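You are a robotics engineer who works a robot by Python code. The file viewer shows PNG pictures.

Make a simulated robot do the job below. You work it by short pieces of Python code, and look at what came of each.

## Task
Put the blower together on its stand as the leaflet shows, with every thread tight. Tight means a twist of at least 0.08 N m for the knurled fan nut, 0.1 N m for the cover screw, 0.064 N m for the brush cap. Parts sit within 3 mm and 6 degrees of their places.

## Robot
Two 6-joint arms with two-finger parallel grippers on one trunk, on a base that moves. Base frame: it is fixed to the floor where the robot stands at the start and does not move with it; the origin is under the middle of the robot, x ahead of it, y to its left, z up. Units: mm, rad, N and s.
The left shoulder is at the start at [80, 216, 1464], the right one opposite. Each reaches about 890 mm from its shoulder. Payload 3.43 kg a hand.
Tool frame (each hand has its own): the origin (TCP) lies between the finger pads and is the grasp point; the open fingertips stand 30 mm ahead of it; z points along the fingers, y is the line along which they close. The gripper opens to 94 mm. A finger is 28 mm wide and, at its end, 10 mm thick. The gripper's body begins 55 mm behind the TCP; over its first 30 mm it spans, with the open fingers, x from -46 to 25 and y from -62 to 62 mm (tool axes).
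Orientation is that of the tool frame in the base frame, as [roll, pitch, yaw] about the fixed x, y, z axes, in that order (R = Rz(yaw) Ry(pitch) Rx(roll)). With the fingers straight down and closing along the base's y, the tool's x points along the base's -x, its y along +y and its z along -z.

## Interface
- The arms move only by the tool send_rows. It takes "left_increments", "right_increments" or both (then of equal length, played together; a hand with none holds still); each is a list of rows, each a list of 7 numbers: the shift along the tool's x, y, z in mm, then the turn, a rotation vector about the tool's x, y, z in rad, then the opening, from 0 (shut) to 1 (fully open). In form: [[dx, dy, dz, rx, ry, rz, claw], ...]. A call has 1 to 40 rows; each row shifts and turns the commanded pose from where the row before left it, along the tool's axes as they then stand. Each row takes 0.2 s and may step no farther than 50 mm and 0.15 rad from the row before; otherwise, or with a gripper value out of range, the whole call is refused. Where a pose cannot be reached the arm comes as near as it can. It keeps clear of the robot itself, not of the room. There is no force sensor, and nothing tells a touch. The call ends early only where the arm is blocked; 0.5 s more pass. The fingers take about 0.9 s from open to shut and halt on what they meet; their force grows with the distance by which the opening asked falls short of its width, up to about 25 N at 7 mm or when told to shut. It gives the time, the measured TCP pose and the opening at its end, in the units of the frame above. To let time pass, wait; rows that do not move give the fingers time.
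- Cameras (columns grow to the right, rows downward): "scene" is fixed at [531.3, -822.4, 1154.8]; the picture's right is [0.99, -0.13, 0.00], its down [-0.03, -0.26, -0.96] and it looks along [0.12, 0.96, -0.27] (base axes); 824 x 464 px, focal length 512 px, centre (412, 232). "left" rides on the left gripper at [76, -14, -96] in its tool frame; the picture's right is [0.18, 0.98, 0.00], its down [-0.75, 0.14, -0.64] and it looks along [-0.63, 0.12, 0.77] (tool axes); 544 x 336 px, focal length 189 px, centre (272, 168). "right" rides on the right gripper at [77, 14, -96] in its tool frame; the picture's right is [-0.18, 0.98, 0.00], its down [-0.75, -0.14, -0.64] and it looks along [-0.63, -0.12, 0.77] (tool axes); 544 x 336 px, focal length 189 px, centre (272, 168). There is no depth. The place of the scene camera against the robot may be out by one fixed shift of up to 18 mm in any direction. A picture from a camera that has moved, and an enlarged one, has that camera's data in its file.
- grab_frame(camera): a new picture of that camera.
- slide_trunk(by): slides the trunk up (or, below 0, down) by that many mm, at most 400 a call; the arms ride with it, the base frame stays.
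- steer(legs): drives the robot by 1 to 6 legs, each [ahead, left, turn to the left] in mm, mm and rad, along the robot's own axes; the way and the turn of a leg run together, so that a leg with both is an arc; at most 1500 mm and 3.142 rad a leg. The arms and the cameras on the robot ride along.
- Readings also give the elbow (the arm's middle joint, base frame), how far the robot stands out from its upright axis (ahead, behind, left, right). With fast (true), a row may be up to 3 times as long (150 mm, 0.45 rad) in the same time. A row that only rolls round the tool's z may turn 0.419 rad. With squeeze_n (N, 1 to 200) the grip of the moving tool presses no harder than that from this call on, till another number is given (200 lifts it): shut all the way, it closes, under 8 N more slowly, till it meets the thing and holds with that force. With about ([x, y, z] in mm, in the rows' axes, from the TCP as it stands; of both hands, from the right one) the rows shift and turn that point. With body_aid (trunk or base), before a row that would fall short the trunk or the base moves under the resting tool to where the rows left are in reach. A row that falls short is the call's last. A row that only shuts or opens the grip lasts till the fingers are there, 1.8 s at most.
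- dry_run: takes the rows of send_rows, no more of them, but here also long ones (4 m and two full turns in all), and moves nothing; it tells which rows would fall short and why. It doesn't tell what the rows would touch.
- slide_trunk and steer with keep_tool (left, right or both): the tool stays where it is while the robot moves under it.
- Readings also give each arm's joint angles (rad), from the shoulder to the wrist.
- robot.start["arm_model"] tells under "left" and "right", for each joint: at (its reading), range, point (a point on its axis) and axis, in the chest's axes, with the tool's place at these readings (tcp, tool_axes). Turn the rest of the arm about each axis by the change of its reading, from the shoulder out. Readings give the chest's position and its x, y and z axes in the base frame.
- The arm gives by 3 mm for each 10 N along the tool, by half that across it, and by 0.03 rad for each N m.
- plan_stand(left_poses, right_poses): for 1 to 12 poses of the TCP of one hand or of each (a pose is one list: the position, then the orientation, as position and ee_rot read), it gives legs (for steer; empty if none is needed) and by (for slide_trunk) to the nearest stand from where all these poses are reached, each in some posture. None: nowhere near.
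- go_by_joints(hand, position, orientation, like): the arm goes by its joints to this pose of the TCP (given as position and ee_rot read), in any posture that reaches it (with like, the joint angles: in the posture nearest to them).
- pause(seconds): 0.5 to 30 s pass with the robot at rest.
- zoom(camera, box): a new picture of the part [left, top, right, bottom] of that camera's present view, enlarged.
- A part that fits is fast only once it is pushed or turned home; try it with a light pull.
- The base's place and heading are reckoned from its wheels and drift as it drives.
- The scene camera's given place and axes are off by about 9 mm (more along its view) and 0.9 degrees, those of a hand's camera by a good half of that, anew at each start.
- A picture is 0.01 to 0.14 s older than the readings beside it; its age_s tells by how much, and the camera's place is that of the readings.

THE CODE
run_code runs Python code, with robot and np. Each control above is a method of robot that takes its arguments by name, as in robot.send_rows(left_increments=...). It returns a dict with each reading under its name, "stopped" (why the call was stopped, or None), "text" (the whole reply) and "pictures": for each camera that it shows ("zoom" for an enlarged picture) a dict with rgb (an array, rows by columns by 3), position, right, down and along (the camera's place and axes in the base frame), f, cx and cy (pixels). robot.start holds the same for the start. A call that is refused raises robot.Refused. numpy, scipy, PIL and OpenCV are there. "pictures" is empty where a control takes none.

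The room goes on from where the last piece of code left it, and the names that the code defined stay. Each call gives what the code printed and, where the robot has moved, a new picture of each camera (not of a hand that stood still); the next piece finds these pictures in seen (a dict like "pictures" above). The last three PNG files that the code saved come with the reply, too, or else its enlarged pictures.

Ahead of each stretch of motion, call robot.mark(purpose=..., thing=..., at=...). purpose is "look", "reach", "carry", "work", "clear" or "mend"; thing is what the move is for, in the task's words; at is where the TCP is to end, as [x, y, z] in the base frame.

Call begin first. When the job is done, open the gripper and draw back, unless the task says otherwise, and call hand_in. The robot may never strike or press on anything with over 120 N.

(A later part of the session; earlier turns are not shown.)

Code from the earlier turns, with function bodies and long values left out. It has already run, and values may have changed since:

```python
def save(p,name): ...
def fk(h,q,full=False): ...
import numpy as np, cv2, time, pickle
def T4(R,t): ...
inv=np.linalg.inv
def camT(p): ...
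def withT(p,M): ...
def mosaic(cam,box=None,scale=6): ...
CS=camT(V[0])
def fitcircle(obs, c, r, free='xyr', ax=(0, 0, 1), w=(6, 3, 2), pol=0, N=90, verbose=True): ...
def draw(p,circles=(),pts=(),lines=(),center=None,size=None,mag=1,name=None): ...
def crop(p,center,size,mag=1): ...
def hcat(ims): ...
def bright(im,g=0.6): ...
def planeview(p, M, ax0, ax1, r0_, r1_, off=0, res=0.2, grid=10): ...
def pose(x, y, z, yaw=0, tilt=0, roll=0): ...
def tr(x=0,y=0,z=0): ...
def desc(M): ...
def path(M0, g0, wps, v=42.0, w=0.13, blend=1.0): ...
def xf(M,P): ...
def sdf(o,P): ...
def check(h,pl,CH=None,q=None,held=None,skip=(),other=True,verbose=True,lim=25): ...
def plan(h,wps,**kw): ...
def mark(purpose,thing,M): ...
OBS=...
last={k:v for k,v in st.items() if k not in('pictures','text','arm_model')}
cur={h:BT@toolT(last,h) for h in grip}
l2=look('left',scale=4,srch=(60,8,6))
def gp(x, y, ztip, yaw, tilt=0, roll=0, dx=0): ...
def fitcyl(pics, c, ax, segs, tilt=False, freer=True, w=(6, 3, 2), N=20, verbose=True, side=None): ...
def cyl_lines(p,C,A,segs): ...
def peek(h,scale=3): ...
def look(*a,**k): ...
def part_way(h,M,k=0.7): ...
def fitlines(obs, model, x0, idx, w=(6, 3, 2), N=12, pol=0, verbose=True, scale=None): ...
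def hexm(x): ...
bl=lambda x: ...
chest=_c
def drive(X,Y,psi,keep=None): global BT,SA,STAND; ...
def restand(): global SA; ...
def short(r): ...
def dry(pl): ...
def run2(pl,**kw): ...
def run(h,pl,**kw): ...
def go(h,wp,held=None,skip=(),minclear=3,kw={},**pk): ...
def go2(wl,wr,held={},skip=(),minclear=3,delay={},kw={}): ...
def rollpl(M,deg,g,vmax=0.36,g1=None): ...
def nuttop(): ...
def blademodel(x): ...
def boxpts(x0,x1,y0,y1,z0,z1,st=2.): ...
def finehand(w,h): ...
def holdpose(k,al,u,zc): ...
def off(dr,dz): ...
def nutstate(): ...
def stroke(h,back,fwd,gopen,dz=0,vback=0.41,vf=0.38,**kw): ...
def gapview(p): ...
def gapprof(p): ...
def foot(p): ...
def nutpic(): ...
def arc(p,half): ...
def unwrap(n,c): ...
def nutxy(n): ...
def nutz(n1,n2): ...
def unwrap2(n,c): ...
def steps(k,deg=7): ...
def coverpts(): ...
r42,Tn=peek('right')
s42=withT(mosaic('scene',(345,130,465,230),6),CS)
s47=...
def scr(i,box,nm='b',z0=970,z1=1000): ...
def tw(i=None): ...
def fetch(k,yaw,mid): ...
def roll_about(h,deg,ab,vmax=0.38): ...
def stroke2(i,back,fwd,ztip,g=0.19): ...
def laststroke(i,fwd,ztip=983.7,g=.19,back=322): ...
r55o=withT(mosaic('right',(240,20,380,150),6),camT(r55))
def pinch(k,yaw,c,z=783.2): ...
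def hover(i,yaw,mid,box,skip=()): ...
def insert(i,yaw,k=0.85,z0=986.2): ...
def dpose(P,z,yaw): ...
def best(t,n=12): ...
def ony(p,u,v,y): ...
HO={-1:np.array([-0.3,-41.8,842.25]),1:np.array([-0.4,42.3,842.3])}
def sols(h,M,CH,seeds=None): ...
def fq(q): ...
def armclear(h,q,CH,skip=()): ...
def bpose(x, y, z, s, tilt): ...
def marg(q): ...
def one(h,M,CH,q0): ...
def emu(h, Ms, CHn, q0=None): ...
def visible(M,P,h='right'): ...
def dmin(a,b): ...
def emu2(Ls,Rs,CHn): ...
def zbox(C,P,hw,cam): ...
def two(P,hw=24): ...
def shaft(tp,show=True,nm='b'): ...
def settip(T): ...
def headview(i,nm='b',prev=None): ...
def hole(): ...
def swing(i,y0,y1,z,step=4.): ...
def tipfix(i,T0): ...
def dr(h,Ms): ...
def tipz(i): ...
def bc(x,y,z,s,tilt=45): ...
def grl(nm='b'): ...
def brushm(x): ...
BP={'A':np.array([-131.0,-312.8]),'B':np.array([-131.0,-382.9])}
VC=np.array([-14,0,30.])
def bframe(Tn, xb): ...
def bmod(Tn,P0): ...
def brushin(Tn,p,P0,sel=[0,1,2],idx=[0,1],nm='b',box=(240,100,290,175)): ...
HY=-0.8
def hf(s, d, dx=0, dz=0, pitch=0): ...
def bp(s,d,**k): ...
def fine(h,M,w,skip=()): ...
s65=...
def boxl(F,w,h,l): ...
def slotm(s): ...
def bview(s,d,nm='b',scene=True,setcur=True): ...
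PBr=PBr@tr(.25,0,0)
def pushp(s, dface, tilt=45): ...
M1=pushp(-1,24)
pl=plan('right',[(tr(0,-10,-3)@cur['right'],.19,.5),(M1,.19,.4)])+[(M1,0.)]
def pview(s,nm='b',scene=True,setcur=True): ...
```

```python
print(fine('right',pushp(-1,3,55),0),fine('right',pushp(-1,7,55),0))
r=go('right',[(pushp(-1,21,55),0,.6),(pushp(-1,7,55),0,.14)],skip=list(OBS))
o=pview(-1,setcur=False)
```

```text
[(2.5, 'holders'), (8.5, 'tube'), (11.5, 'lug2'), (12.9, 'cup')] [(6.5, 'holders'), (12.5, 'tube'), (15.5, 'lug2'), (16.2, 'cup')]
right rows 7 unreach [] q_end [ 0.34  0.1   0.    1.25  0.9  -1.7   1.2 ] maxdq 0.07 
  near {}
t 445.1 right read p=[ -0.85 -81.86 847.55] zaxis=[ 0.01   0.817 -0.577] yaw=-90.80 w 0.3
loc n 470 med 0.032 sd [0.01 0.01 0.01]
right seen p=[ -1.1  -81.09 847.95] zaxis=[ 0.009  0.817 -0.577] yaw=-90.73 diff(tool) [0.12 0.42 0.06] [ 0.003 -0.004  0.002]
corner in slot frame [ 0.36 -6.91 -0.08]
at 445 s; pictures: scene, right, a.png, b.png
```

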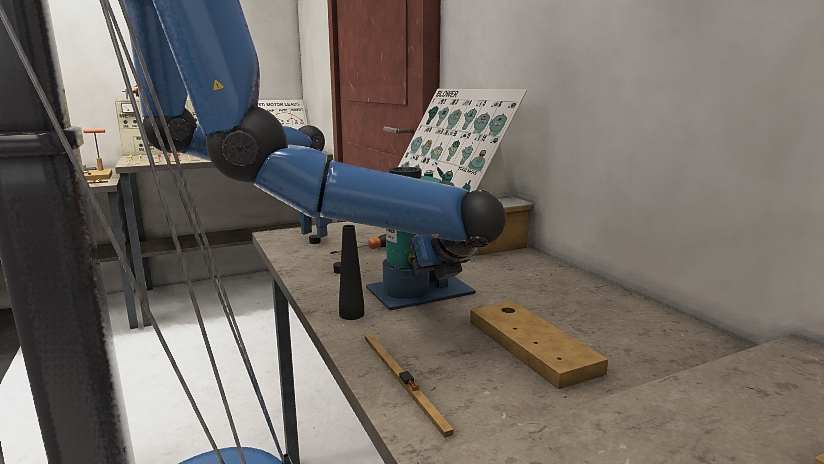

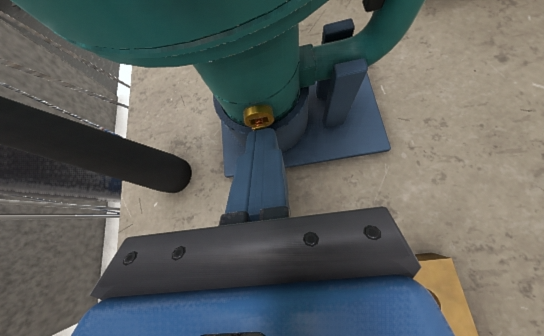

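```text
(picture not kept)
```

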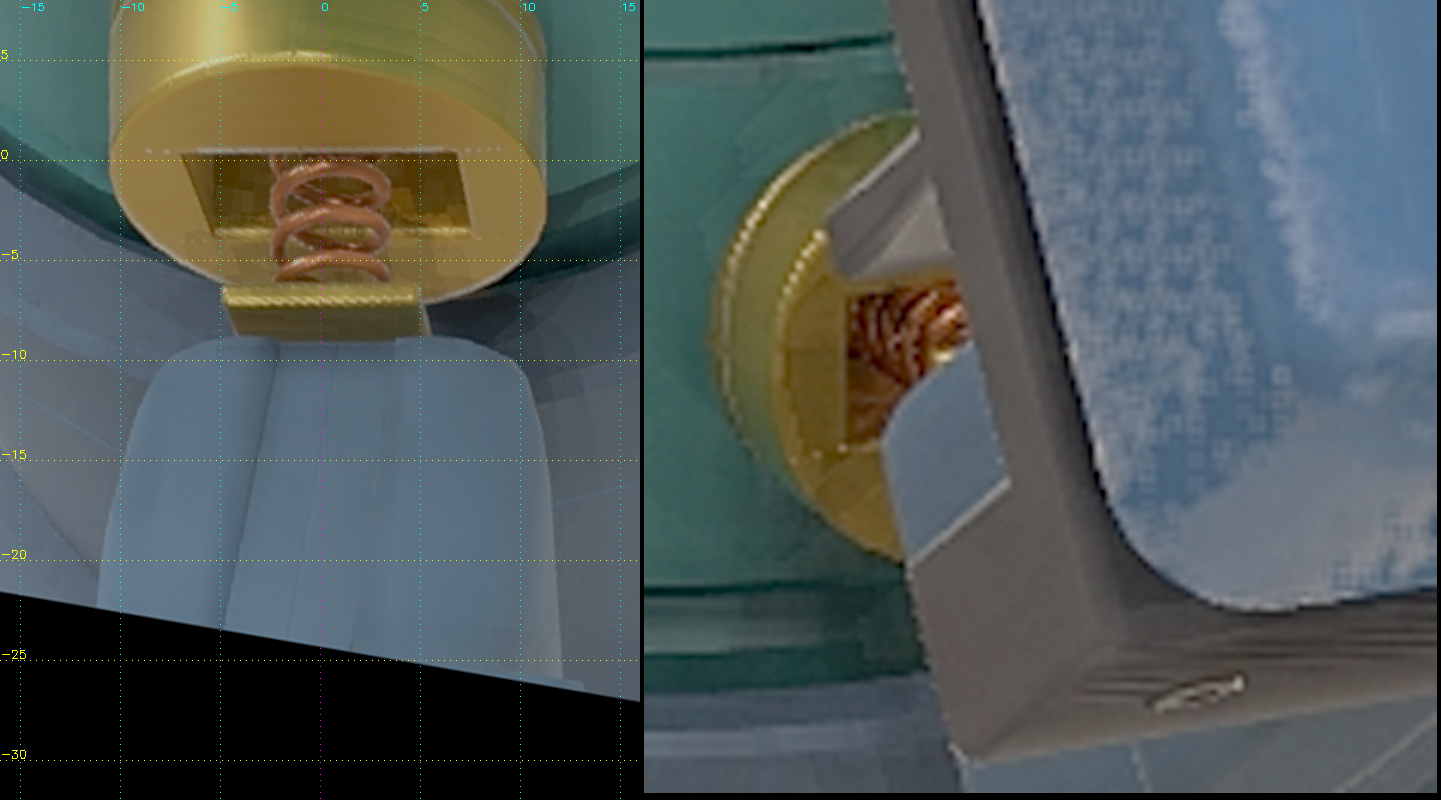

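```python
r=go('right',[(pushp(-1,2.5,55),0,.08)],skip=list(OBS))
o=pview(-1,setcur=False,scene=False)
```

```text
right rows 4 unreach [] q_end [ 0.33  0.1   0.    1.25  0.9  -1.69  1.21] maxdq 0.0 
  near {}
t 445.9 right read p=[ -1.17 -81.55 849.35] zaxis=[ 0.012  0.816 -0.579] yaw=-90.89 w 0.3
loc n 460 med 0.032 sd [0.01 0.01 0.01]
right seen p=[ -0.67 -80.35 848.77] zaxis=[ 0.011  0.816 -0.578] yaw=-90.84 diff(tool) [-1.36  0.84 -3.48] [ 0.001 -0.006  0.002]
corner in slot frame [ 0.85 -6.17  0.69]
at 446 s; pictures: scene, a.png, b.png
```

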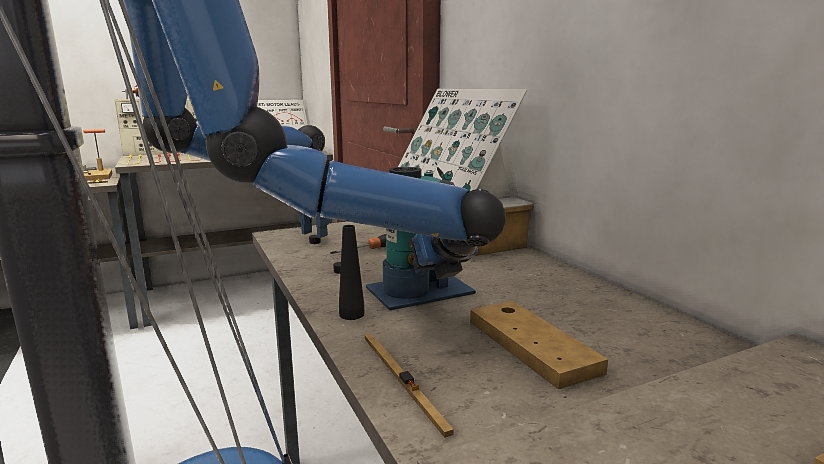

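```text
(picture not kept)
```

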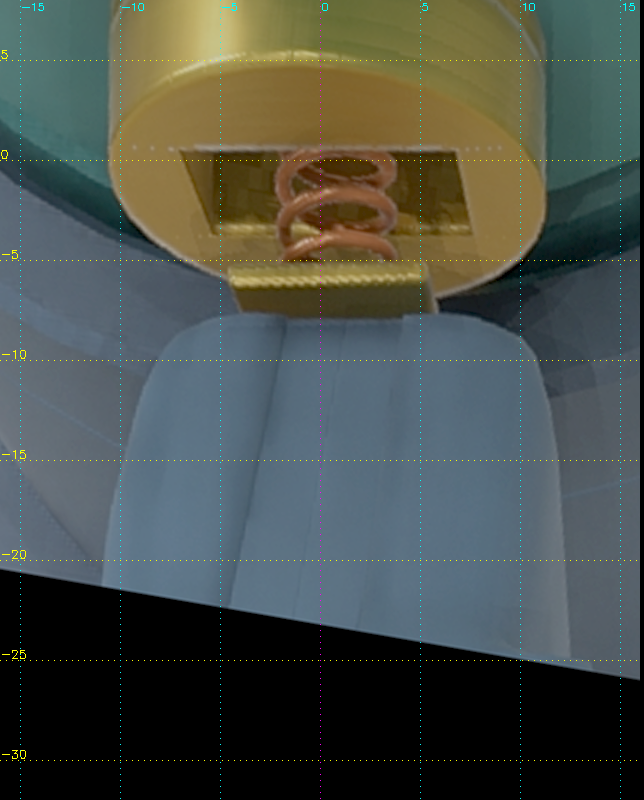

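```python
mark('clear','carbon brush',pushp(-1,30,55))
OBS['brushM']=('b',(-6,-48,838.5),(4,-41,846))
r=go('right',[(pushp(-1,8,55),0,.3),(pushp(-1,45,53),0.05,.8)],skip=list(OBS)) if False else None
mark('reach','carbon brush',bc(*BP['A'],768.4,1))
r=go('right',[(pushp(-1,10,55),0,.3),(pushp(-1,50,53),.05,.8),(bc(-100,-290,815,1,45),.22),(bc(*BP['A'],795,1),.22),(bc(*BP['A'],779,1),.22,.5)],skip=['brushM','holders','tube','cup','lug2'])
if r:
    r66=look('right');r66z=withT(mosaic('right',(240,90,295,170),6),camT(r66))
    xa=fitlines([(r66z,[0,1,2])],brushm,[-131,-275.4,774.7,0,0,1],[0,1,3],w=(5,3,2))
    sc=withT(mosaic('scene',(392,240,445,285),6),CS)
    save(hcat([bright(draw(r66z,lines=brushm(xa),mag=1.7),.7),bright(draw(sc,lines=boxl(hf(-1,-6.2),4.8,3.3,0),center=HO[-1]+[0,-4,0],size=130,mag=6),.7)]),'b')
```

```text
right rows 11 unreach [] q_end [ 0.99  0.23  0.    1.04  0.43 -1.93  0.6 ] maxdq 0.1 
  near {('hand', 'table'): (19.7, 10), ('hand', 'strip'): (14.3, 10)}
t 448.5 right read p=[-130.69 -324.25  811.55] zaxis=[-0.002  0.707 -0.708] yaw=-90.02 w 21.0
loc n 401 med 0.036 sd [0.02 0.02 0.01]
right seen p=[-131.48 -323.59  811.02] zaxis=[-0.     0.707 -0.707] yaw=-90.12 diff(tool) [ 1.01 -0.48 -0.27] [0.    0.    0.003]
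lines [-130.99 -275.36  774.7     0.18    0.      1.  ] n 36 med 0.27
at 448 s; pictures: scene, right, a.png, b.png
```

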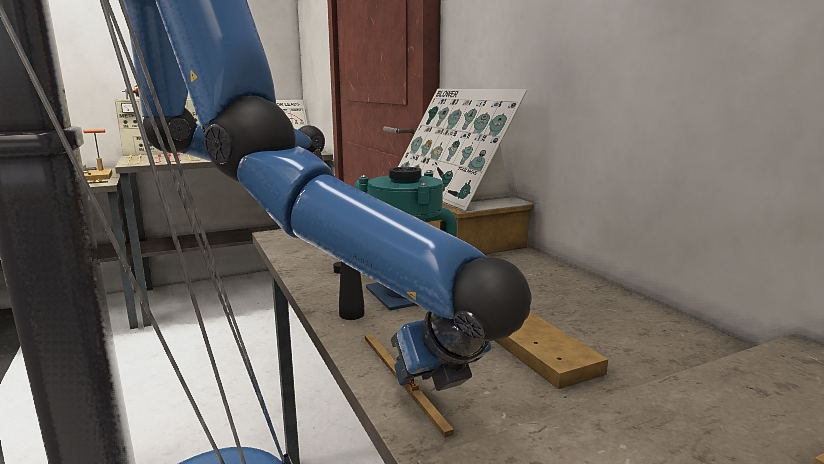

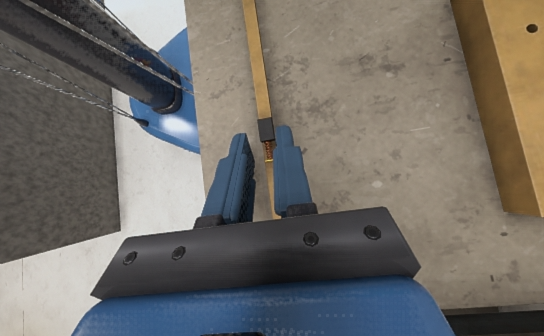

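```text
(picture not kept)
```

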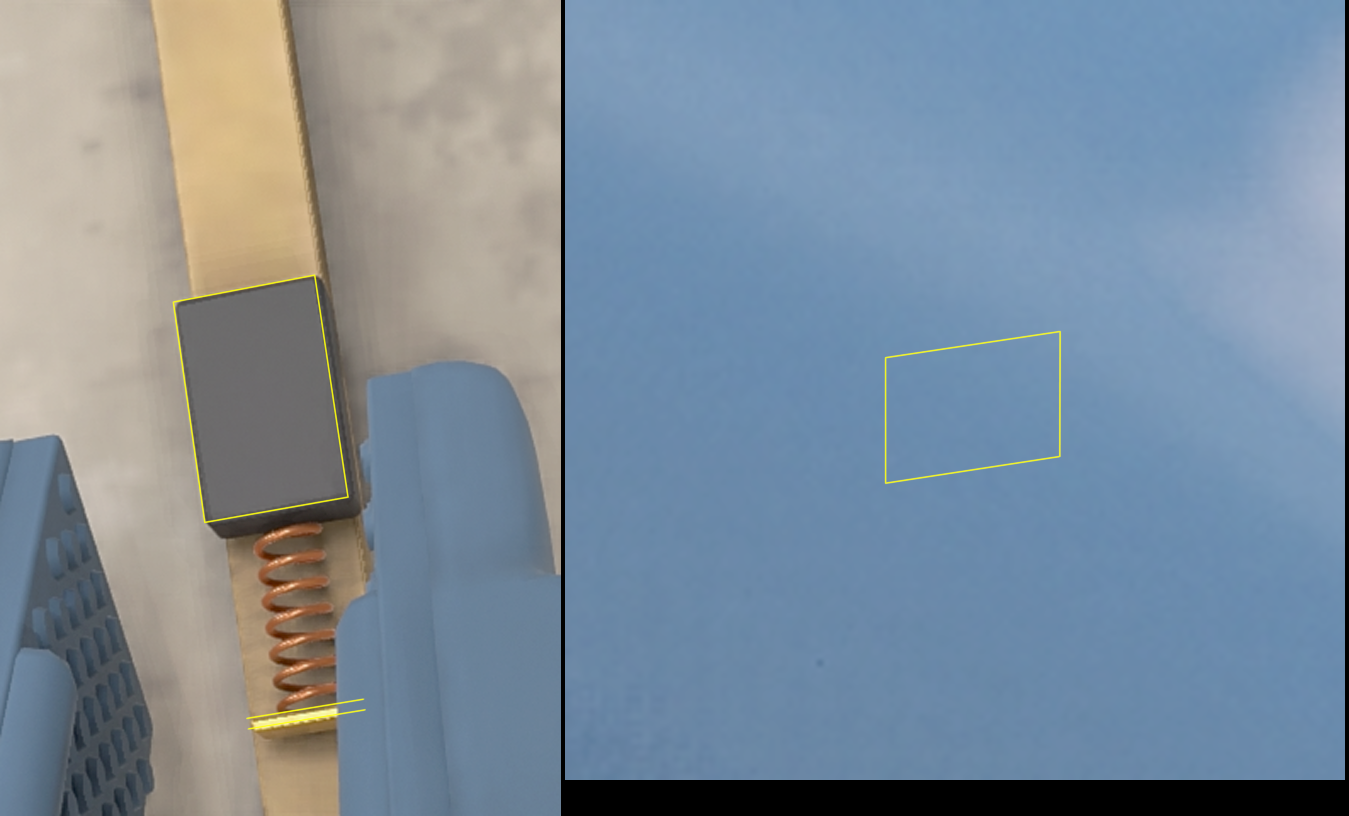

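```python
xo=fitcircle([(r55o,(0,360)),(l2,(20,160)),(r42,(200,330))],(-46.5,104.5,951),17.0,'xyzr',ax=(0,1,0),w=(8,5,3,2))
C,A,rr=fitcyl([r55o,r42,s47 if False else s42],xo[:3],(0,-1,0),[(2,16,17.6),(22,32,17.6)],w=(5,3,2))
save(hcat([draw(r55o,[(xo[:3],xo[3],(0,1,0))],lines=cyl_lines(r55o,C,A,[(0,18,rr[0])]),center=xo[:3],size=450,mag=1.3),draw(l2,[(xo[:3],xo[3],(0,1,0))],center=xo[:3],size=250,mag=2.3),draw(s42,[(xo[:3],xo[3],(0,1,0))],center=xo[:3],size=150,mag=3.9)]),'b')
def sdf2(o,P):
    if o[0]=='y':
        _,x,z,r,y0,y1=o;d=np.stack([np.hypot(P[:,0]-x,P[:,2]-z)-r,abs(P[:,1]-(y0+y1)/2)-(y1-y0)/2],1)
        return np.linalg.norm(np.maximum(d,0),axis=1)+np.minimum(d.max(1),0)-P[:,3]
    return sdf0(o,P)
if 'sdf0' not in globals(): sdf0=sdf
sdf=sdf2
```

```text
circle [-46.3  104.9  952.05  16.93] n 158 med 0.33
cyl [-46.05 104.9  951.22] [ 0. -1.  0.] [17.89 18.04] n 176 med 0.31
at 448 s; pictures: b.png
```

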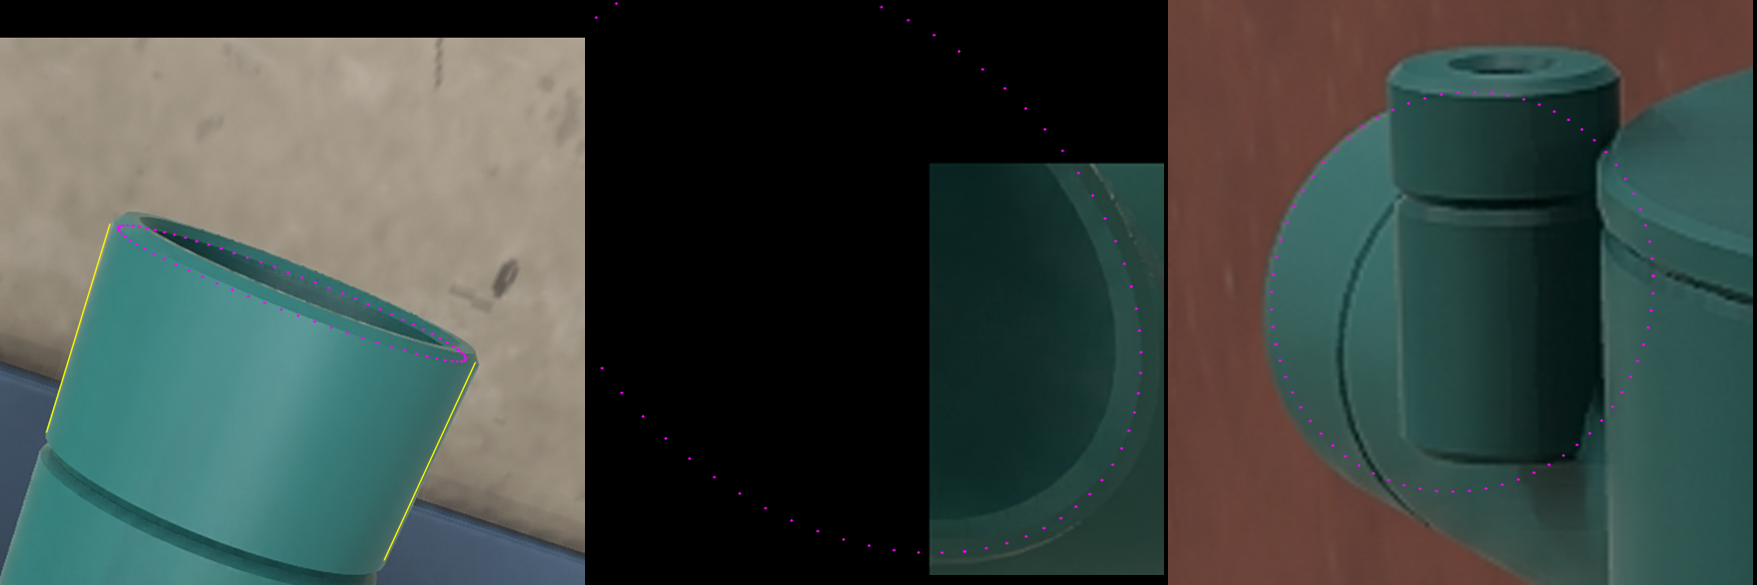

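```python
OBS['outlet']=('y',-44.8,951.2,18.2,40,106.5);HO[1]=np.array([0.3,42.2,842.2])
LUG=[np.array([-65.55,39.2]),np.array([-1.4,-75.7]),np.array([66.1,37.4])]
for i,l in enumerate(LUG): OBS['lug%d'%(i+1)]=('c',l[0],l[1],8.9,950,987.3)
CH=chest();q0=[-.7,.4,0,.9,-.6,-1.8,-.9]
for t in (42,45,48,52):
    for d in (-25,-7,19):
        M=pose(*xf(hf(1,d-37.4,dz=-2.8),np.zeros(3)),-90+HY,t,180)@tr(14,0,-30);q,m=one('right',M,CH,q0)
        print(t,d,fq(q),round(m,2),armclear('right',q,CH),fine('right',M,9.3)[:3])
for t in (45,50,55):
    for d in (24,5):
        M=pushp(1,d,t);q,m=one('right',M,CH,q0);print('push',t,d,fq(q),round(m,2),armclear('right',q,CH),fine('right',M,0)[:3])
```

```text
42 -25 [-0.80 0.57 0.74 -0.49 -1.85 -0.75] 0.16 (69, 'outlet') [(25.3, 'outlet'), (41.4, 'holders'), (45.4, 'cover')]
42 -7 [-0.78 0.51 0.84 -0.51 -1.88 -0.80] 0.13 (56, 'outlet') [(7.8, 'outlet'), (23.6, 'holders'), (29.8, 'tube')]
42 19 [-0.74 0.43 0.97 -0.54 -1.90 -0.86] 0.1 (42, 'outlet') [(-8.1, 'outlet'), (1.7, 'holders'), (3.9, 'tube')]
45 -25 [-0.82 0.63 0.60 -0.51 -1.83 -0.71] 0.18 (74, 'outlet') [(30.2, 'outlet'), (42.5, 'holders'), (48.8, 'tube')]
45 -7 [-0.79 0.55 0.74 -0.54 -1.87 -0.77] 0.14 (60, 'outlet') [(12.7, 'outlet'), (24.8, 'holders'), (30.8, 'tube')]
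45 19 [-0.76 0.47 0.88 -0.56 -1.90 -0.83] 0.1 (43, 'outlet') [(-3.0, 'outlet'), (2.8, 'holders'), (4.9, 'tube')]
48 -25 [-0.83 0.73 0.37 -0.53 -1.76 -0.65] 0.24 (86, 'outlet') [(35.0, 'outlet'), (43.7, 'holders'), (49.8, 'tube')]
48 -7 [-0.80 0.61 0.60 -0.55 -1.85 -0.73] 0.16 (65, 'outlet') [(17.6, 'outlet'), (26.1, 'holders'), (31.9, 'tube')]
48 19 [-0.77 0.51 0.78 -0.59 -1.90 -0.80] 0.11 (45, 'outlet') [(-0.9, 'outlet'), (3.9, 'holders'), (5.9, 'tube')]
52 -25 [-0.84 0.80 0.22 -0.55 -1.72 -0.60] -1 (94, 'outlet') [(41.5, 'outlet'), (45.4, 'holders'), (51.3, 'tube')]
52 -7 [-0.82 0.79 0.22 -0.56 -1.73 -0.61] -1 (83, 'outlet') [(24.2, 'outlet'), (27.9, 'holders'), (33.4, 'tube')]
52 19 [-0.78 0.58 0.61 -0.61 -1.88 -0.74] 0.13 (50, 'outlet') [(5.5, 'holders'), (5.5, 'outlet'), (7.4, 'tube')]
push 45 24 [-0.79 0.60 0.60 -0.52 -1.79 -0.72] 0.22 (55, 'outlet') [(9.2, 'outlet'), (23.6, 'holders'), (27.2, 'cover')]
push 45 5 [-0.77 0.52 0.74 -0.55 -1.83 -0.77] 0.18 (40, 'outlet') [(2.6, 'outlet'), (4.6, 'holders'), (11.1, 'tube')]
push 50 24 [-0.81 0.77 0.22 -0.55 -1.67 -0.60] -1 (71, 'outlet') [(14.3, 'outlet'), (23.6, 'holders'), (30.1, 'tube')]
push 50 5 [-0.78 0.64 0.47 -0.58 -1.77 -0.69] 0.23 (48, 'outlet') [(1.9, 'outlet'), (4.6, 'holders'), (11.1, 'tube')]
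push 55 24 [-0.82 0.76 0.22 -0.59 -1.70 -0.59] -1 (71, 'outlet') [(20.5, 'outlet'), (23.6, 'holders'), (30.1, 'tube')]
push 55 5 [-0.80 0.74 0.22 -0.60 -1.70 -0.60] -1 (58, 'outlet') [(4.6, 'holders'), (5.8, 'outlet'), (11.1, 'tube')]
at 448 s; pictures: none, as the robot has not moved
```

```python
FH=finehand(9.3,'right')
for t,d in ((45,19),(48,19),(48,15),(50,17)):
    M=pose(*xf(hf(1,d-37.4,dz=-2.8),np.zeros(3)),-90+HY,t,180)@tr(14,0,-30);D=sdf(OBS['outlet'],xf(M,FH));i=np.argsort(D)[:1]
    body=FH[:,0]<28
    print(t,d,D[i].round(1),FH[i,:3].round(0),xf(M,FH[i,:3]).round(0),'body',D[body].min().round(1),round(one('right',M,CH,q0)[1],2))
lz=withT(mosaic('left',(0,0,544,336),2),camT(look('left',setcur=False)))
sc=withT(mosaic('scene',(385,300,500,400),6),CS)
def camlines(M,cy=14):
    L=[];lo=np.array([66,cy-18,-128.]);hi=np.array([101,cy+18,-94.])
    for a in range(3):
        for i in (0,1):
            for j in (0,1):
                p=np.zeros(3);b,c=[k for k in range(3) if k!=a];p[b]=(lo,hi)[i][b];p[c]=(lo,hi)[j][c];q=p.copy();p[a]=lo[a];q[a]=hi[a];L.append((xf(M,p),xf(M,q)))
    return L
s2=withT(mosaic('scene',(275,165,335,235),6),CS)
save(hcat([draw(s2,lines=camlines(cur['left'],-14),mag=2)]),'b')
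```

```text
45 19 [-3.] [[ 27.  47. -66.]] [[-46. 100. 936.]] body -3.0 0.1
48 19 [-0.9] [[ 27.  47. -66.]] [[-46. 105. 934.]] body -0.9 0.11
48 15 [2.3] [[ 27.  42. -66.]] [[-41. 109. 934.]] body 2.3 0.11
50 17 [3.8] [[ 27.  47. -66.]] [[-46. 110. 932.]] body 3.8 0.12
loc n 405 med 0.038 sd [0.01 0.02 0.01]
left seen p=[-70.67 401.62 810.67] zaxis=[ 0.    -0.002 -1.   ] yaw=29.86 diff(tool) [-0.44 -0.14  0.33] [ 0. -0.  0.]
at 448 s; pictures: a.png, b.png
```

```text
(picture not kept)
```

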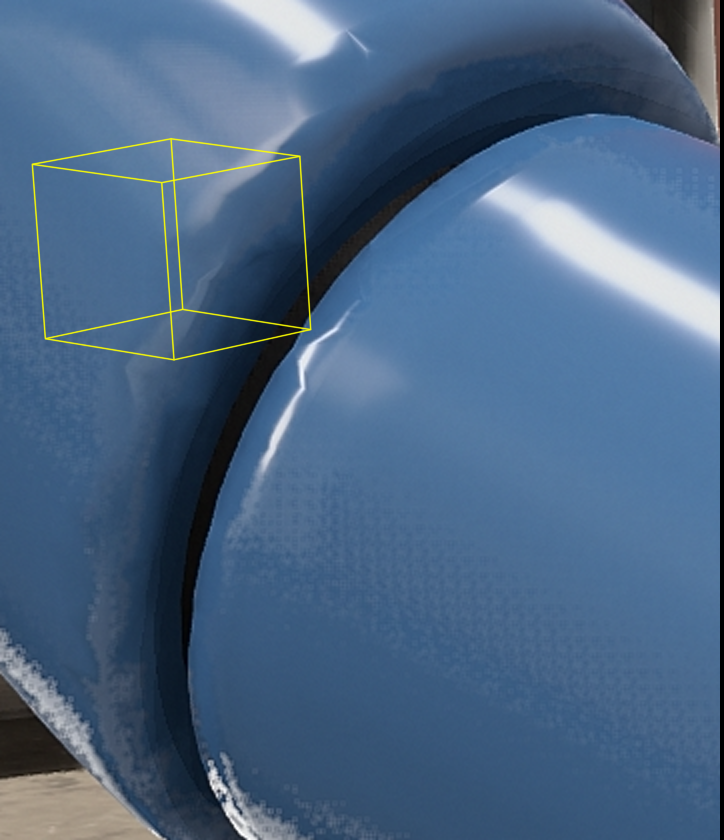

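```python
TB=48;BP['A']=np.array([-131.0,-312.75])
M=part_way('right',bc(*BP['A'],768.4,1,TB),0.95)
r=go('right',[(bc(*BP['A'],774,1,TB-1),.22,.35),(M,.22,.25)],skip=list(OBS))
r67=look('right');print(xf(cur['right'],VC),last['right_joint angles'])
```

```text
right rows 4 unreach [] q_end [ 1.    0.29  0.    0.89  0.44 -1.9   0.56] maxdq 0.07 
  near {}
t 449.7 right read p=[-130.84 -325.37  800.55] zaxis=[ 0.001  0.739 -0.674] yaw=-90.08 w 21.0
loc n 371 med 0.035 sd [0.02 0.02 0.01]
right seen p=[-130.93 -325.37  799.44] zaxis=[-0.001  0.74  -0.673] yaw=-89.97 diff(tool) [ 0.62  0.07 -0.15] [ 0.001 -0.005  0.001]
[-130.983 -312.606  768.892] [0.993, 0.293, 0.0, 0.888, 0.44, -1.894, 0.564]
at 450 s; pictures: scene, right, a.png
```

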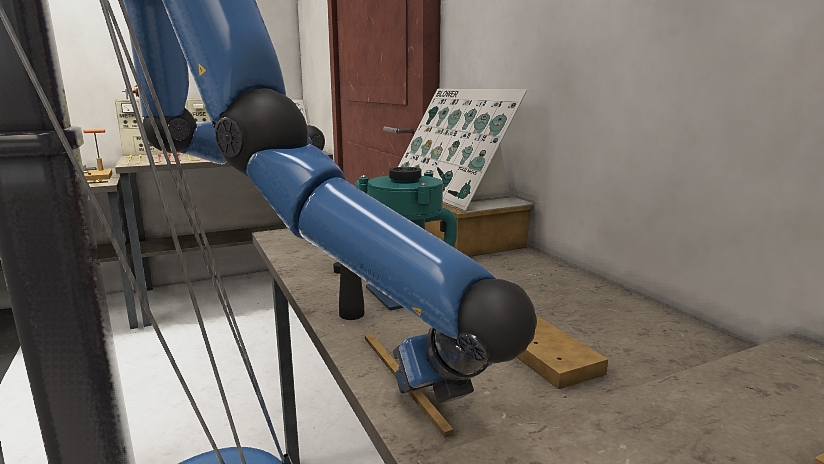

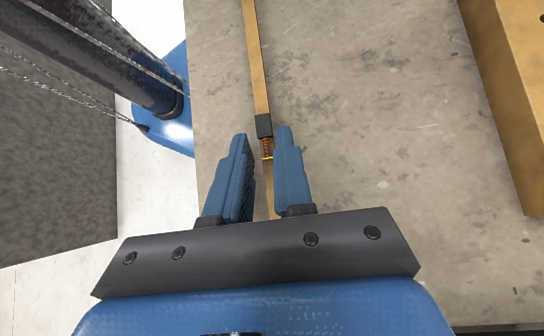

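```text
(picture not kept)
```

```python
r=run('right',[(cur['right'],0.)],squeeze_n=14)
r68,Tn=peek('right');print(xf(Tn,VC));r68z=withT(mosaic('right',(240,100,290,175),6),camT(r68))
xa=fitlines([(r68z,[0,1,2])],brushm,[-131,-275.4,774.7,0,0,1],[0,1,3],w=(5,3,2))
save(bright(draw(r68z,lines=brushm(xa),mag=2.2),.7),'b')
PB0=bframe(Tn,xa);PBr=PB0@tr(0,37.4,0)@tr(.35,0,.42)
hb=xf(PBr,np.array([[x,y,0,3.6] for x in (-3,3) for y in (-3.6,-10,-16,-25,-34)]))
def fkT(h,q,CH=None):
    p,R=fk(h,np.array(q,float));return (chest() if CH is None else CH)@T4(R,p)
qa=np.array(last['right_joint angles']);qb,_=one('right',bp(1,-22,dz=6),chest(),q0);print(fq(qa),fq(qb))
wp=[(tr(0,4,14)@cur['right'],0,.4),(bc(-90,-280,850,1,36),0),(gp(30,-150,985,50,25,130),0),(gp(70,-10,1028,10,22,20),0),(gp(45,125,985,-55,25,-75),0),(gp(12,130,890,-85,40,-160),0),(bp(1,-22,dz=5),0,.8),(bp(1,-7),0,.4)]
for M,*_ in wp:
    qa,m=one('right',M,chest(),qa);print(fq(qa),round(m,2),desc(M))
```

```text
t 450.8 right read p=[-130.23 -326.09  800.15] zaxis=[-0.     0.74  -0.673] yaw=-90.04 w 9.4
loc n 385 med 0.036 sd [0.02 0.02 0.01]
right seen p=[-130.91 -326.16  799.33] zaxis=[-0.002  0.741 -0.672] yaw=-89.96 diff(tool) [-0.62  0.02 -0.51] [0.001 0.002 0.   ]
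[-130.989 -313.352  768.801]
lines [-130.72 -275.24  774.7    -0.49    0.      1.  ] n 34 med 0.29
[0.99 0.30 0.88 0.44 -1.89 0.56] [-0.83 0.66 0.53 -0.54 -1.84 -0.70]
[0.99 0.25 1.00 0.45 -1.96 0.60] 0.05 p=[-130.93 -321.37  813.44] zaxis=[-0.001  0.74  -0.673] yaw=-89.97
[0.81 0.08 1.53 0.48 -2.01 0.89] -1 p=[ -90.   -286.31  882.5 ] zaxis=[ 0.     0.588 -0.809] yaw=-90.00
[0.30 0.03 2.08 0.42 -1.90 1.28] 0.11 p=[  21.85 -159.71 1012.19] zaxis=[ 0.272  0.324 -0.906] yaw=-82.79
[-0.28 0.14 2.11 -0.04 -1.87 0.44] 0.14 p=[  58.93  -11.95 1055.82] zaxis=[ 0.369  0.065 -0.927] yaw=-8.65
[-0.76 0.39 1.58 -0.48 -2.00 0.22] 0.01 p=[  37.73  135.39 1012.19] zaxis=[ 0.242 -0.346 -0.906] yaw=18.53
[-0.85 0.58 0.86 -0.52 -1.92 -0.52] 0.08 p=[ 10.32 149.21 912.98] zaxis=[ 0.056 -0.64  -0.766] yaw=79.42
[-0.83 0.66 0.52 -0.54 -1.83 -0.70] 0.18 p=[  1.42 115.12 874.91] zaxis=[-0.002 -0.741 -0.672] yaw=89.73
[-0.81 0.60 0.62 -0.56 -1.85 -0.73] 0.16 p=[  1.21 100.12 869.91] zaxis=[-0.002 -0.741 -0.672] yaw=89.73
at 451 s; pictures: scene, right, a.png, b.png
```

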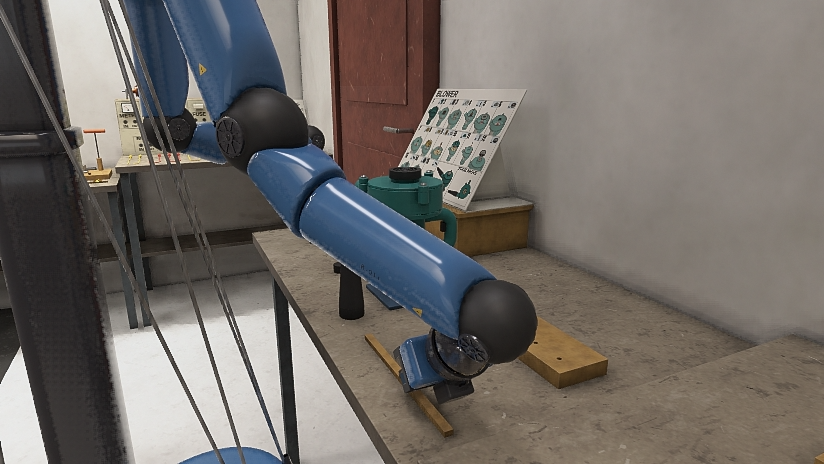

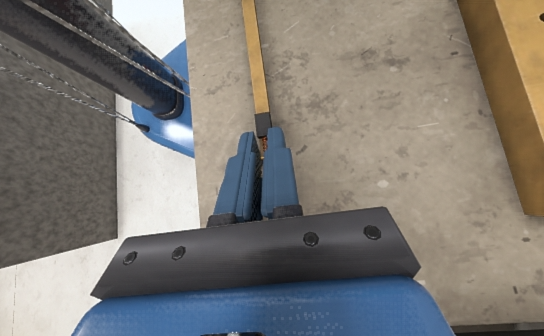

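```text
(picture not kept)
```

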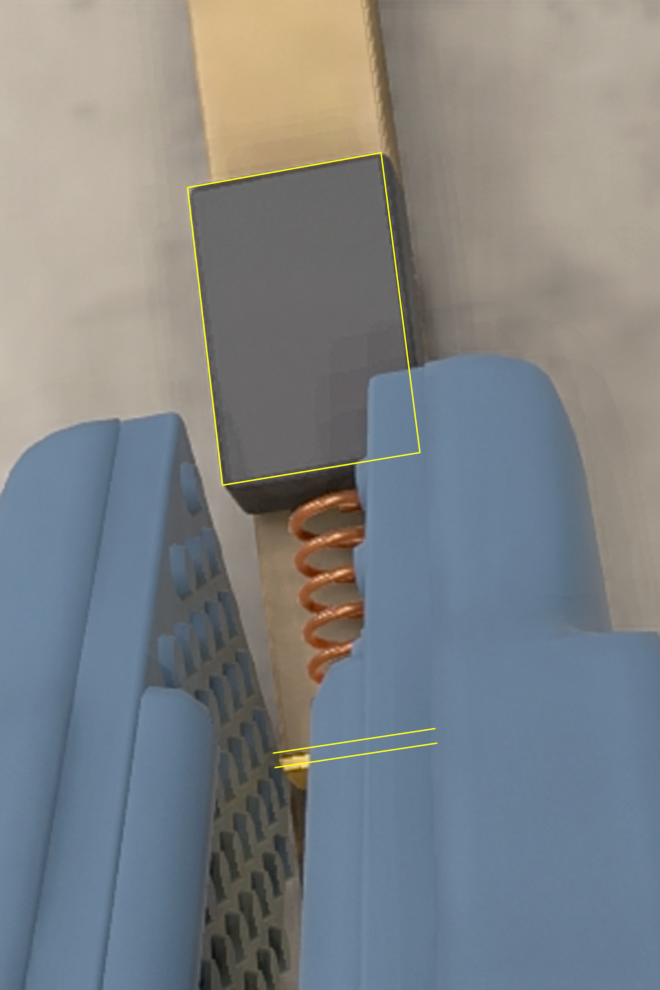

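```python
def Q(*a): return [a[0],a[1],0,*a[2:]]
JW=[Q(.80,.08,1.50,.42,-1.88,.62),Q(.30,.05,2.05,.25,-1.88,.45),Q(-.28,.16,2.10,-.04,-1.87,.05),Q(-.76,.41,1.55,-.38,-1.88,-.35),Q(-.86,.59,.86,-.50,-1.88,-.60)]
wp=[(tr(0,2,11)@cur['right'],0,.4)]+[(fkT('right',q),0) for q in JW]+[(bp(1,-20,dz=4),0,.8),(bp(1,-7),0,.4)]
pl=plan('right',wp);ok,b,qs=check('right',pl,held=hb,skip=['strip','table']);print(qs[:,5].min(),[np.round(M[:3,3]) for M,*_ in wp])
mn=min(fine('right',M,9.3,skip=['strip','table'])[0] for M,g in pl);print(mn)
mark('carry','carbon brush',bp(1,15))
if ok and min(v[0] for v in b.values())>3 and mn[0]>6 and dry({'right':pl}):
    r=run('right',pl)
    if r: o=bview(1,-7,scene=False)
```

```text
right rows 35 unreach [] q_end [-0.81  0.6   0.    0.62 -0.56 -1.85 -0.73] maxdq 0.18 
  near {('held', 'rim'): (16.9, 20), ('held', 'cover'): (13.4, 19), ('held', 'lug3'): (-1.2, 20), ('hand', 'lug3'): (21.2, 20), ('held', 'holders'): (6.7, 34), ('hand', 'outlet'): (21.5, 34), ('held', 'tube'): (13.1, 34), ('held', 'cup'): (19.8, 34)}
-1.9415493093632579 [array([-131., -323.,  810.]), array([ -76., -302.,  857.]), array([  28., -194., 1002.]), array([  67.,  -11., 1060.]), array([  51.,  165., 1005.]), array([ 12., 163., 910.]), array([  1., 113., 874.]), array([  1., 100., 870.])]
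(17.6, 'outlet')
at 451 s; pictures: none, as the robot has not moved
```

```python
JW=[Q(.80,.08,1.50,.42,-1.88,.62),Q(.30,.08,2.05,.25,-1.88,.45),Q(-.25,.21,2.10,-.04,-1.87,.07),Q(-.58,.36,1.85,-.25,-1.87,-.2),Q(-.79,.47,1.40,-.41,-1.87,-.42),Q(-.86,.60,.86,-.50,-1.87,-.60)]
wp=[(tr(0,2,11)@cur['right'],0,.4)]+[(fkT('right',q),0) for q in JW]+[(bp(1,-20,dz=4),0,.8),(bp(1,-7),0,.4)]
pl=plan('right',wp);ok,b,qs=check('right',pl,held=hb,skip=['strip','table']);print(qs[:,5].min(),[np.round(M[:3,3]) for M,*_ in wp])
mn=min(fine('right',M,9.3,skip=['strip','table'])[0] for M,g in pl);print(mn)
if ok and min(v[0] for v in b.values())>5 and mn[0]>6 and dry({'right':pl}):
    r=run('right',pl)
    if r: o=bview(1,-7,scene=False)
```

```text
right rows 36 unreach [] q_end [-0.81  0.6   0.    0.62 -0.56 -1.85 -0.73] maxdq 0.17 
  near {('held', 'holders'): (6.7, 35), ('hand', 'outlet'): (21.5, 35), ('held', 'tube'): (13.1, 35), ('held', 'cup'): (19.8, 35)}
-1.9422140224355768 [array([-131., -323.,  810.]), array([ -76., -302.,  857.]), array([  40., -198., 1014.]), array([  87.,  -19., 1083.]), array([  89.,  111., 1073.]), array([ 53., 180., 991.]), array([ 17., 168., 914.]), array([  1., 113., 874.]), array([  1., 100., 870.])]
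(17.6, 'outlet')
t 458.5 right read p=[  1.46  99.08 869.84] zaxis=[ 0.001 -0.741 -0.671] yaw=89.85 w 9.4
loc n 725 med 0.044 sd [0.01 0.01 0.01]
right seen p=[  1.51  99.74 870.57] zaxis=[-0.    -0.741 -0.672] yaw=89.72 diff(tool) [ 0.75 -0.3  -0.16] [0.002 0.    0.002]
nose in slot frame [-0.38 -6.61  0.67] rot [ 0.01  0.17 -0.01] w 9.4
at 458 s; pictures: scene, right, a.png, b.png
```

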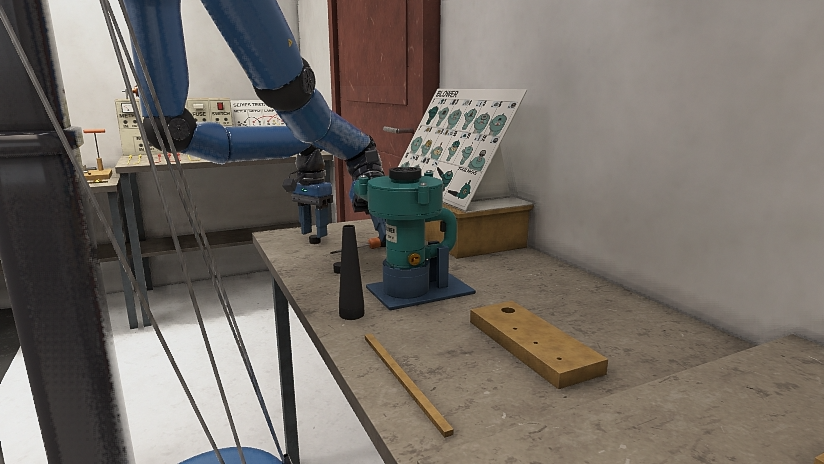

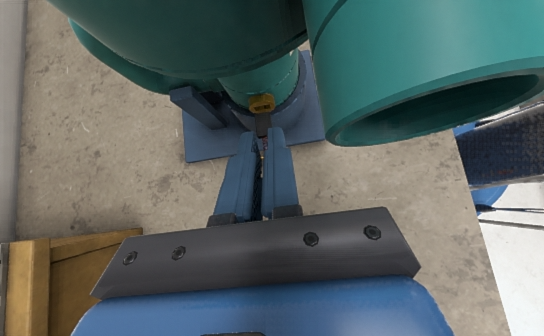

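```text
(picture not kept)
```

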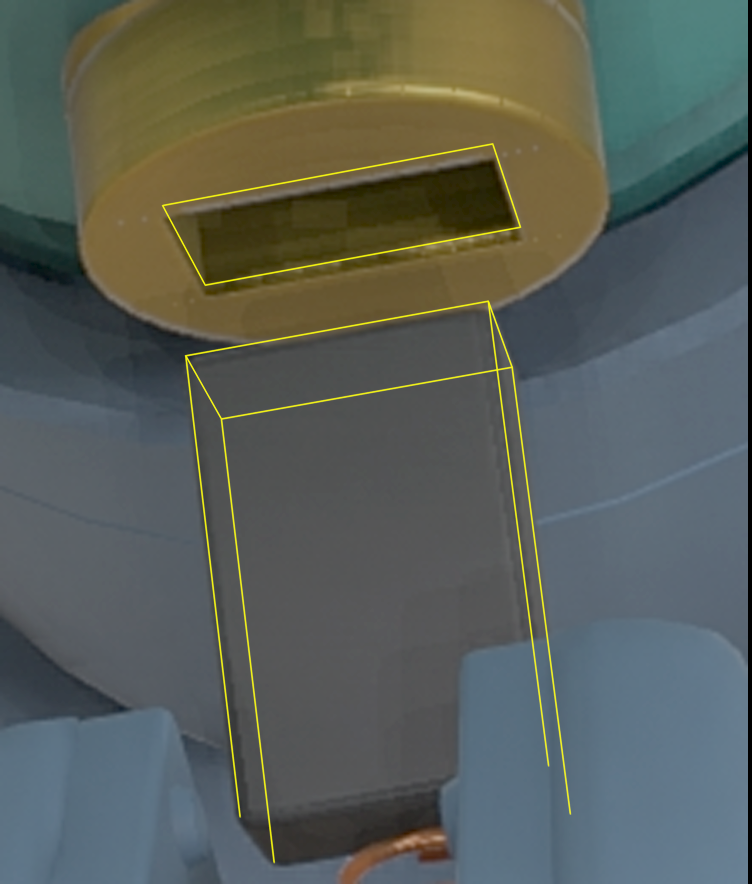

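```python
p,pz=o
xs=fitlines([(pz,None)],slotm(1),[*HO[1],6.87,3.85],[0,1],w=(5,3,2))
xc=fitcircle([(pz,(0,360))],xs[:3],11,'xy',ax=(np.sin(np.radians(.8)),1,0),w=(4,3,2))
sc=withT(mosaic('scene',(392,240,445,285),6),CS)
xm=fitcircle([(sc,(-60,200))],HO[-1],11,'yz',ax=(np.sin(np.radians(.8)),1,0),w=(4,3,2))
xm0=fitcircle([(s65,(60,230))],HO[-1],11,'yz',ax=(np.sin(np.radians(.8)),1,0),w=(4,3,2))
xo2=fitcircle([(p,(0,360))],(-44.8,106,951.2),14,'xyr',ax=(np.sin(np.radians(.8)),1,0),w=(12,8,4))
save(hcat([bright(draw(sc,[(xm[:3],11,(0,1,0))],lines=boxl(hf(-1,-6.2),4.8,3.3,0),center=HO[-1]+[0,-4,0],size=130,mag=6),.7),draw(p,[(xo2[:3],xo2[3],(0,1,0)),((-44.8,105.3,951.2),18,(0,1,0))],center=(1300,260),size=(700,500),mag=1.3)]),'b')
```

```text
lines [  0.33  42.77 842.2    6.87   3.85] n 45 med 0.11
circle [  0.32  42.73 842.2   11.  ] n 78 med 0.33
circle [ -0.97 -41.35 842.07  11.  ] n 90 med 0.11
circle [ -0.97 -41.44 842.09  11.  ] n 85 med 0.15
circle [-44.8  105.91 951.2   14.4 ] n 63 med 0.97
at 458 s; pictures: b.png
```

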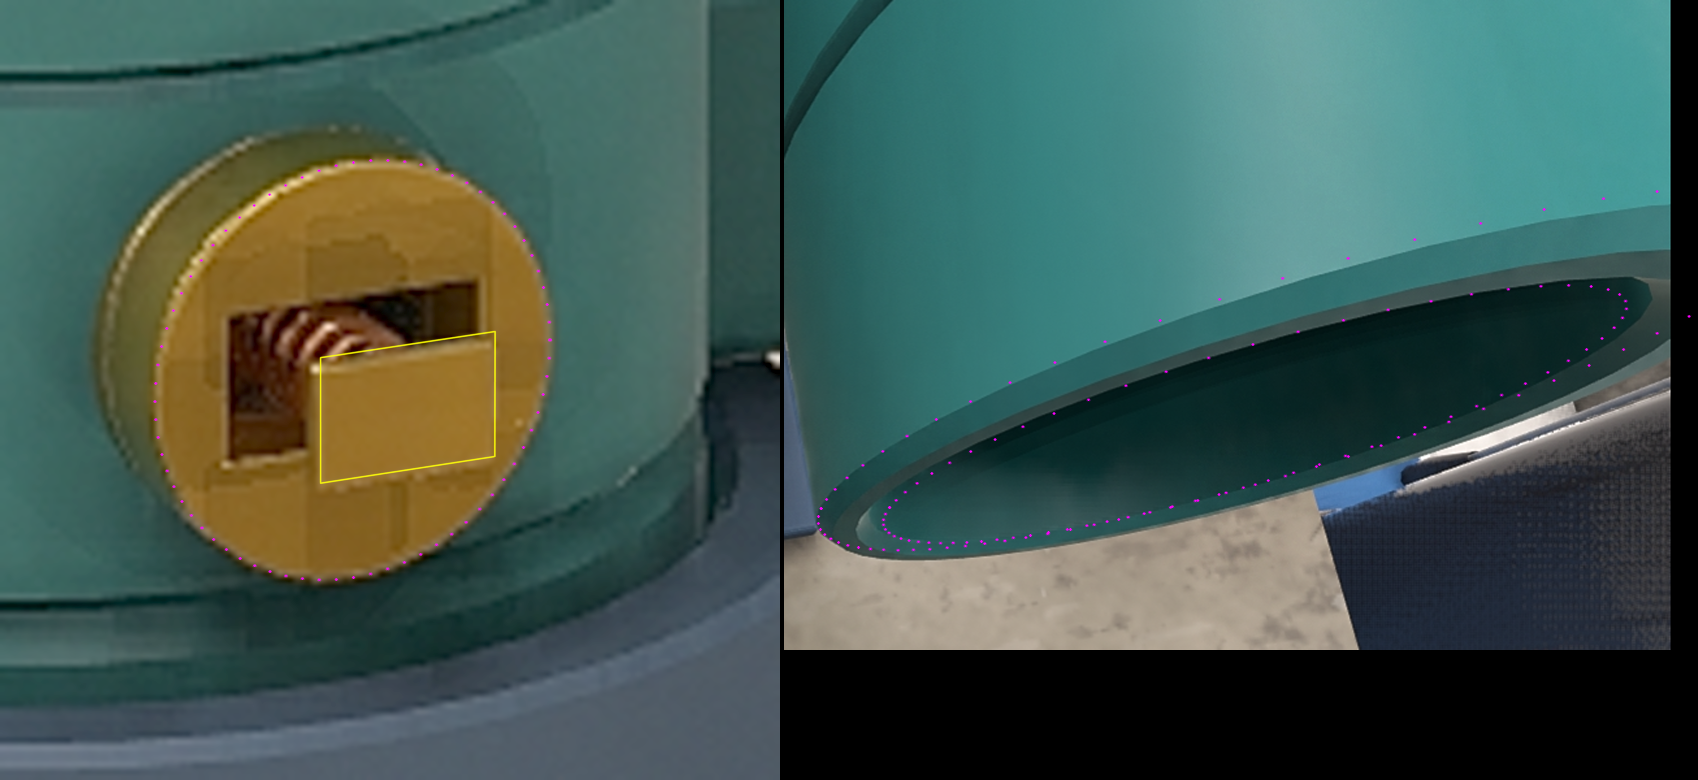

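```python
HO[1]=np.array([0.33,42.72,842.1]);HO[-1]=np.array([-0.95,-41.35,842.1]);PBr=PBr@tr(-.15,0,0)
r=run('right',path(cur['right'],0,[(bp(1,-1.8),0,.12)]))
o=bview(1,-1.8,scene=False)
```

```text
t 459.2 right read p=[  1.7   94.91 869.24] zaxis=[-0.006 -0.738 -0.675] yaw=89.75 w 9.4
loc n 690 med 0.048 sd [0.01 0.01 0.01]
right seen p=[  1.57  96.09 870.19] zaxis=[-0.006 -0.738 -0.675] yaw=89.69 diff(tool) [-0.15 -0.55 -0.73] [-0.004 -0.004 -0.003]
nose in slot frame [-0.37 -2.58  0.15] rot [-0.25 -0.28 -0.04] w 9.4
at 459 s; pictures: scene, right, a.png, b.png
```

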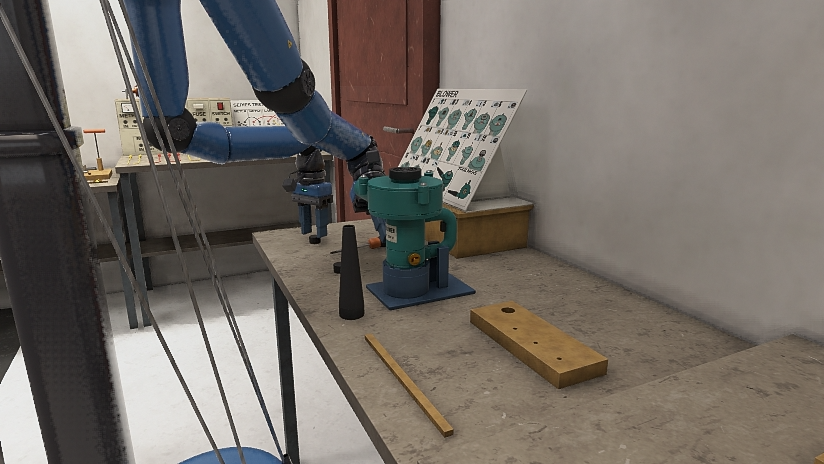

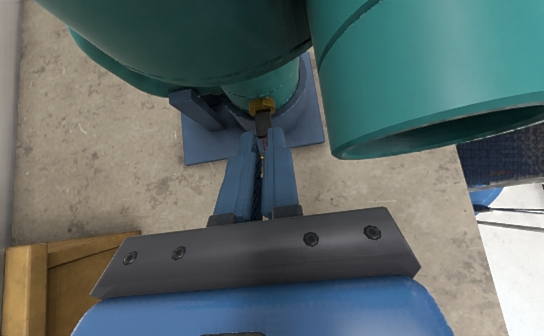

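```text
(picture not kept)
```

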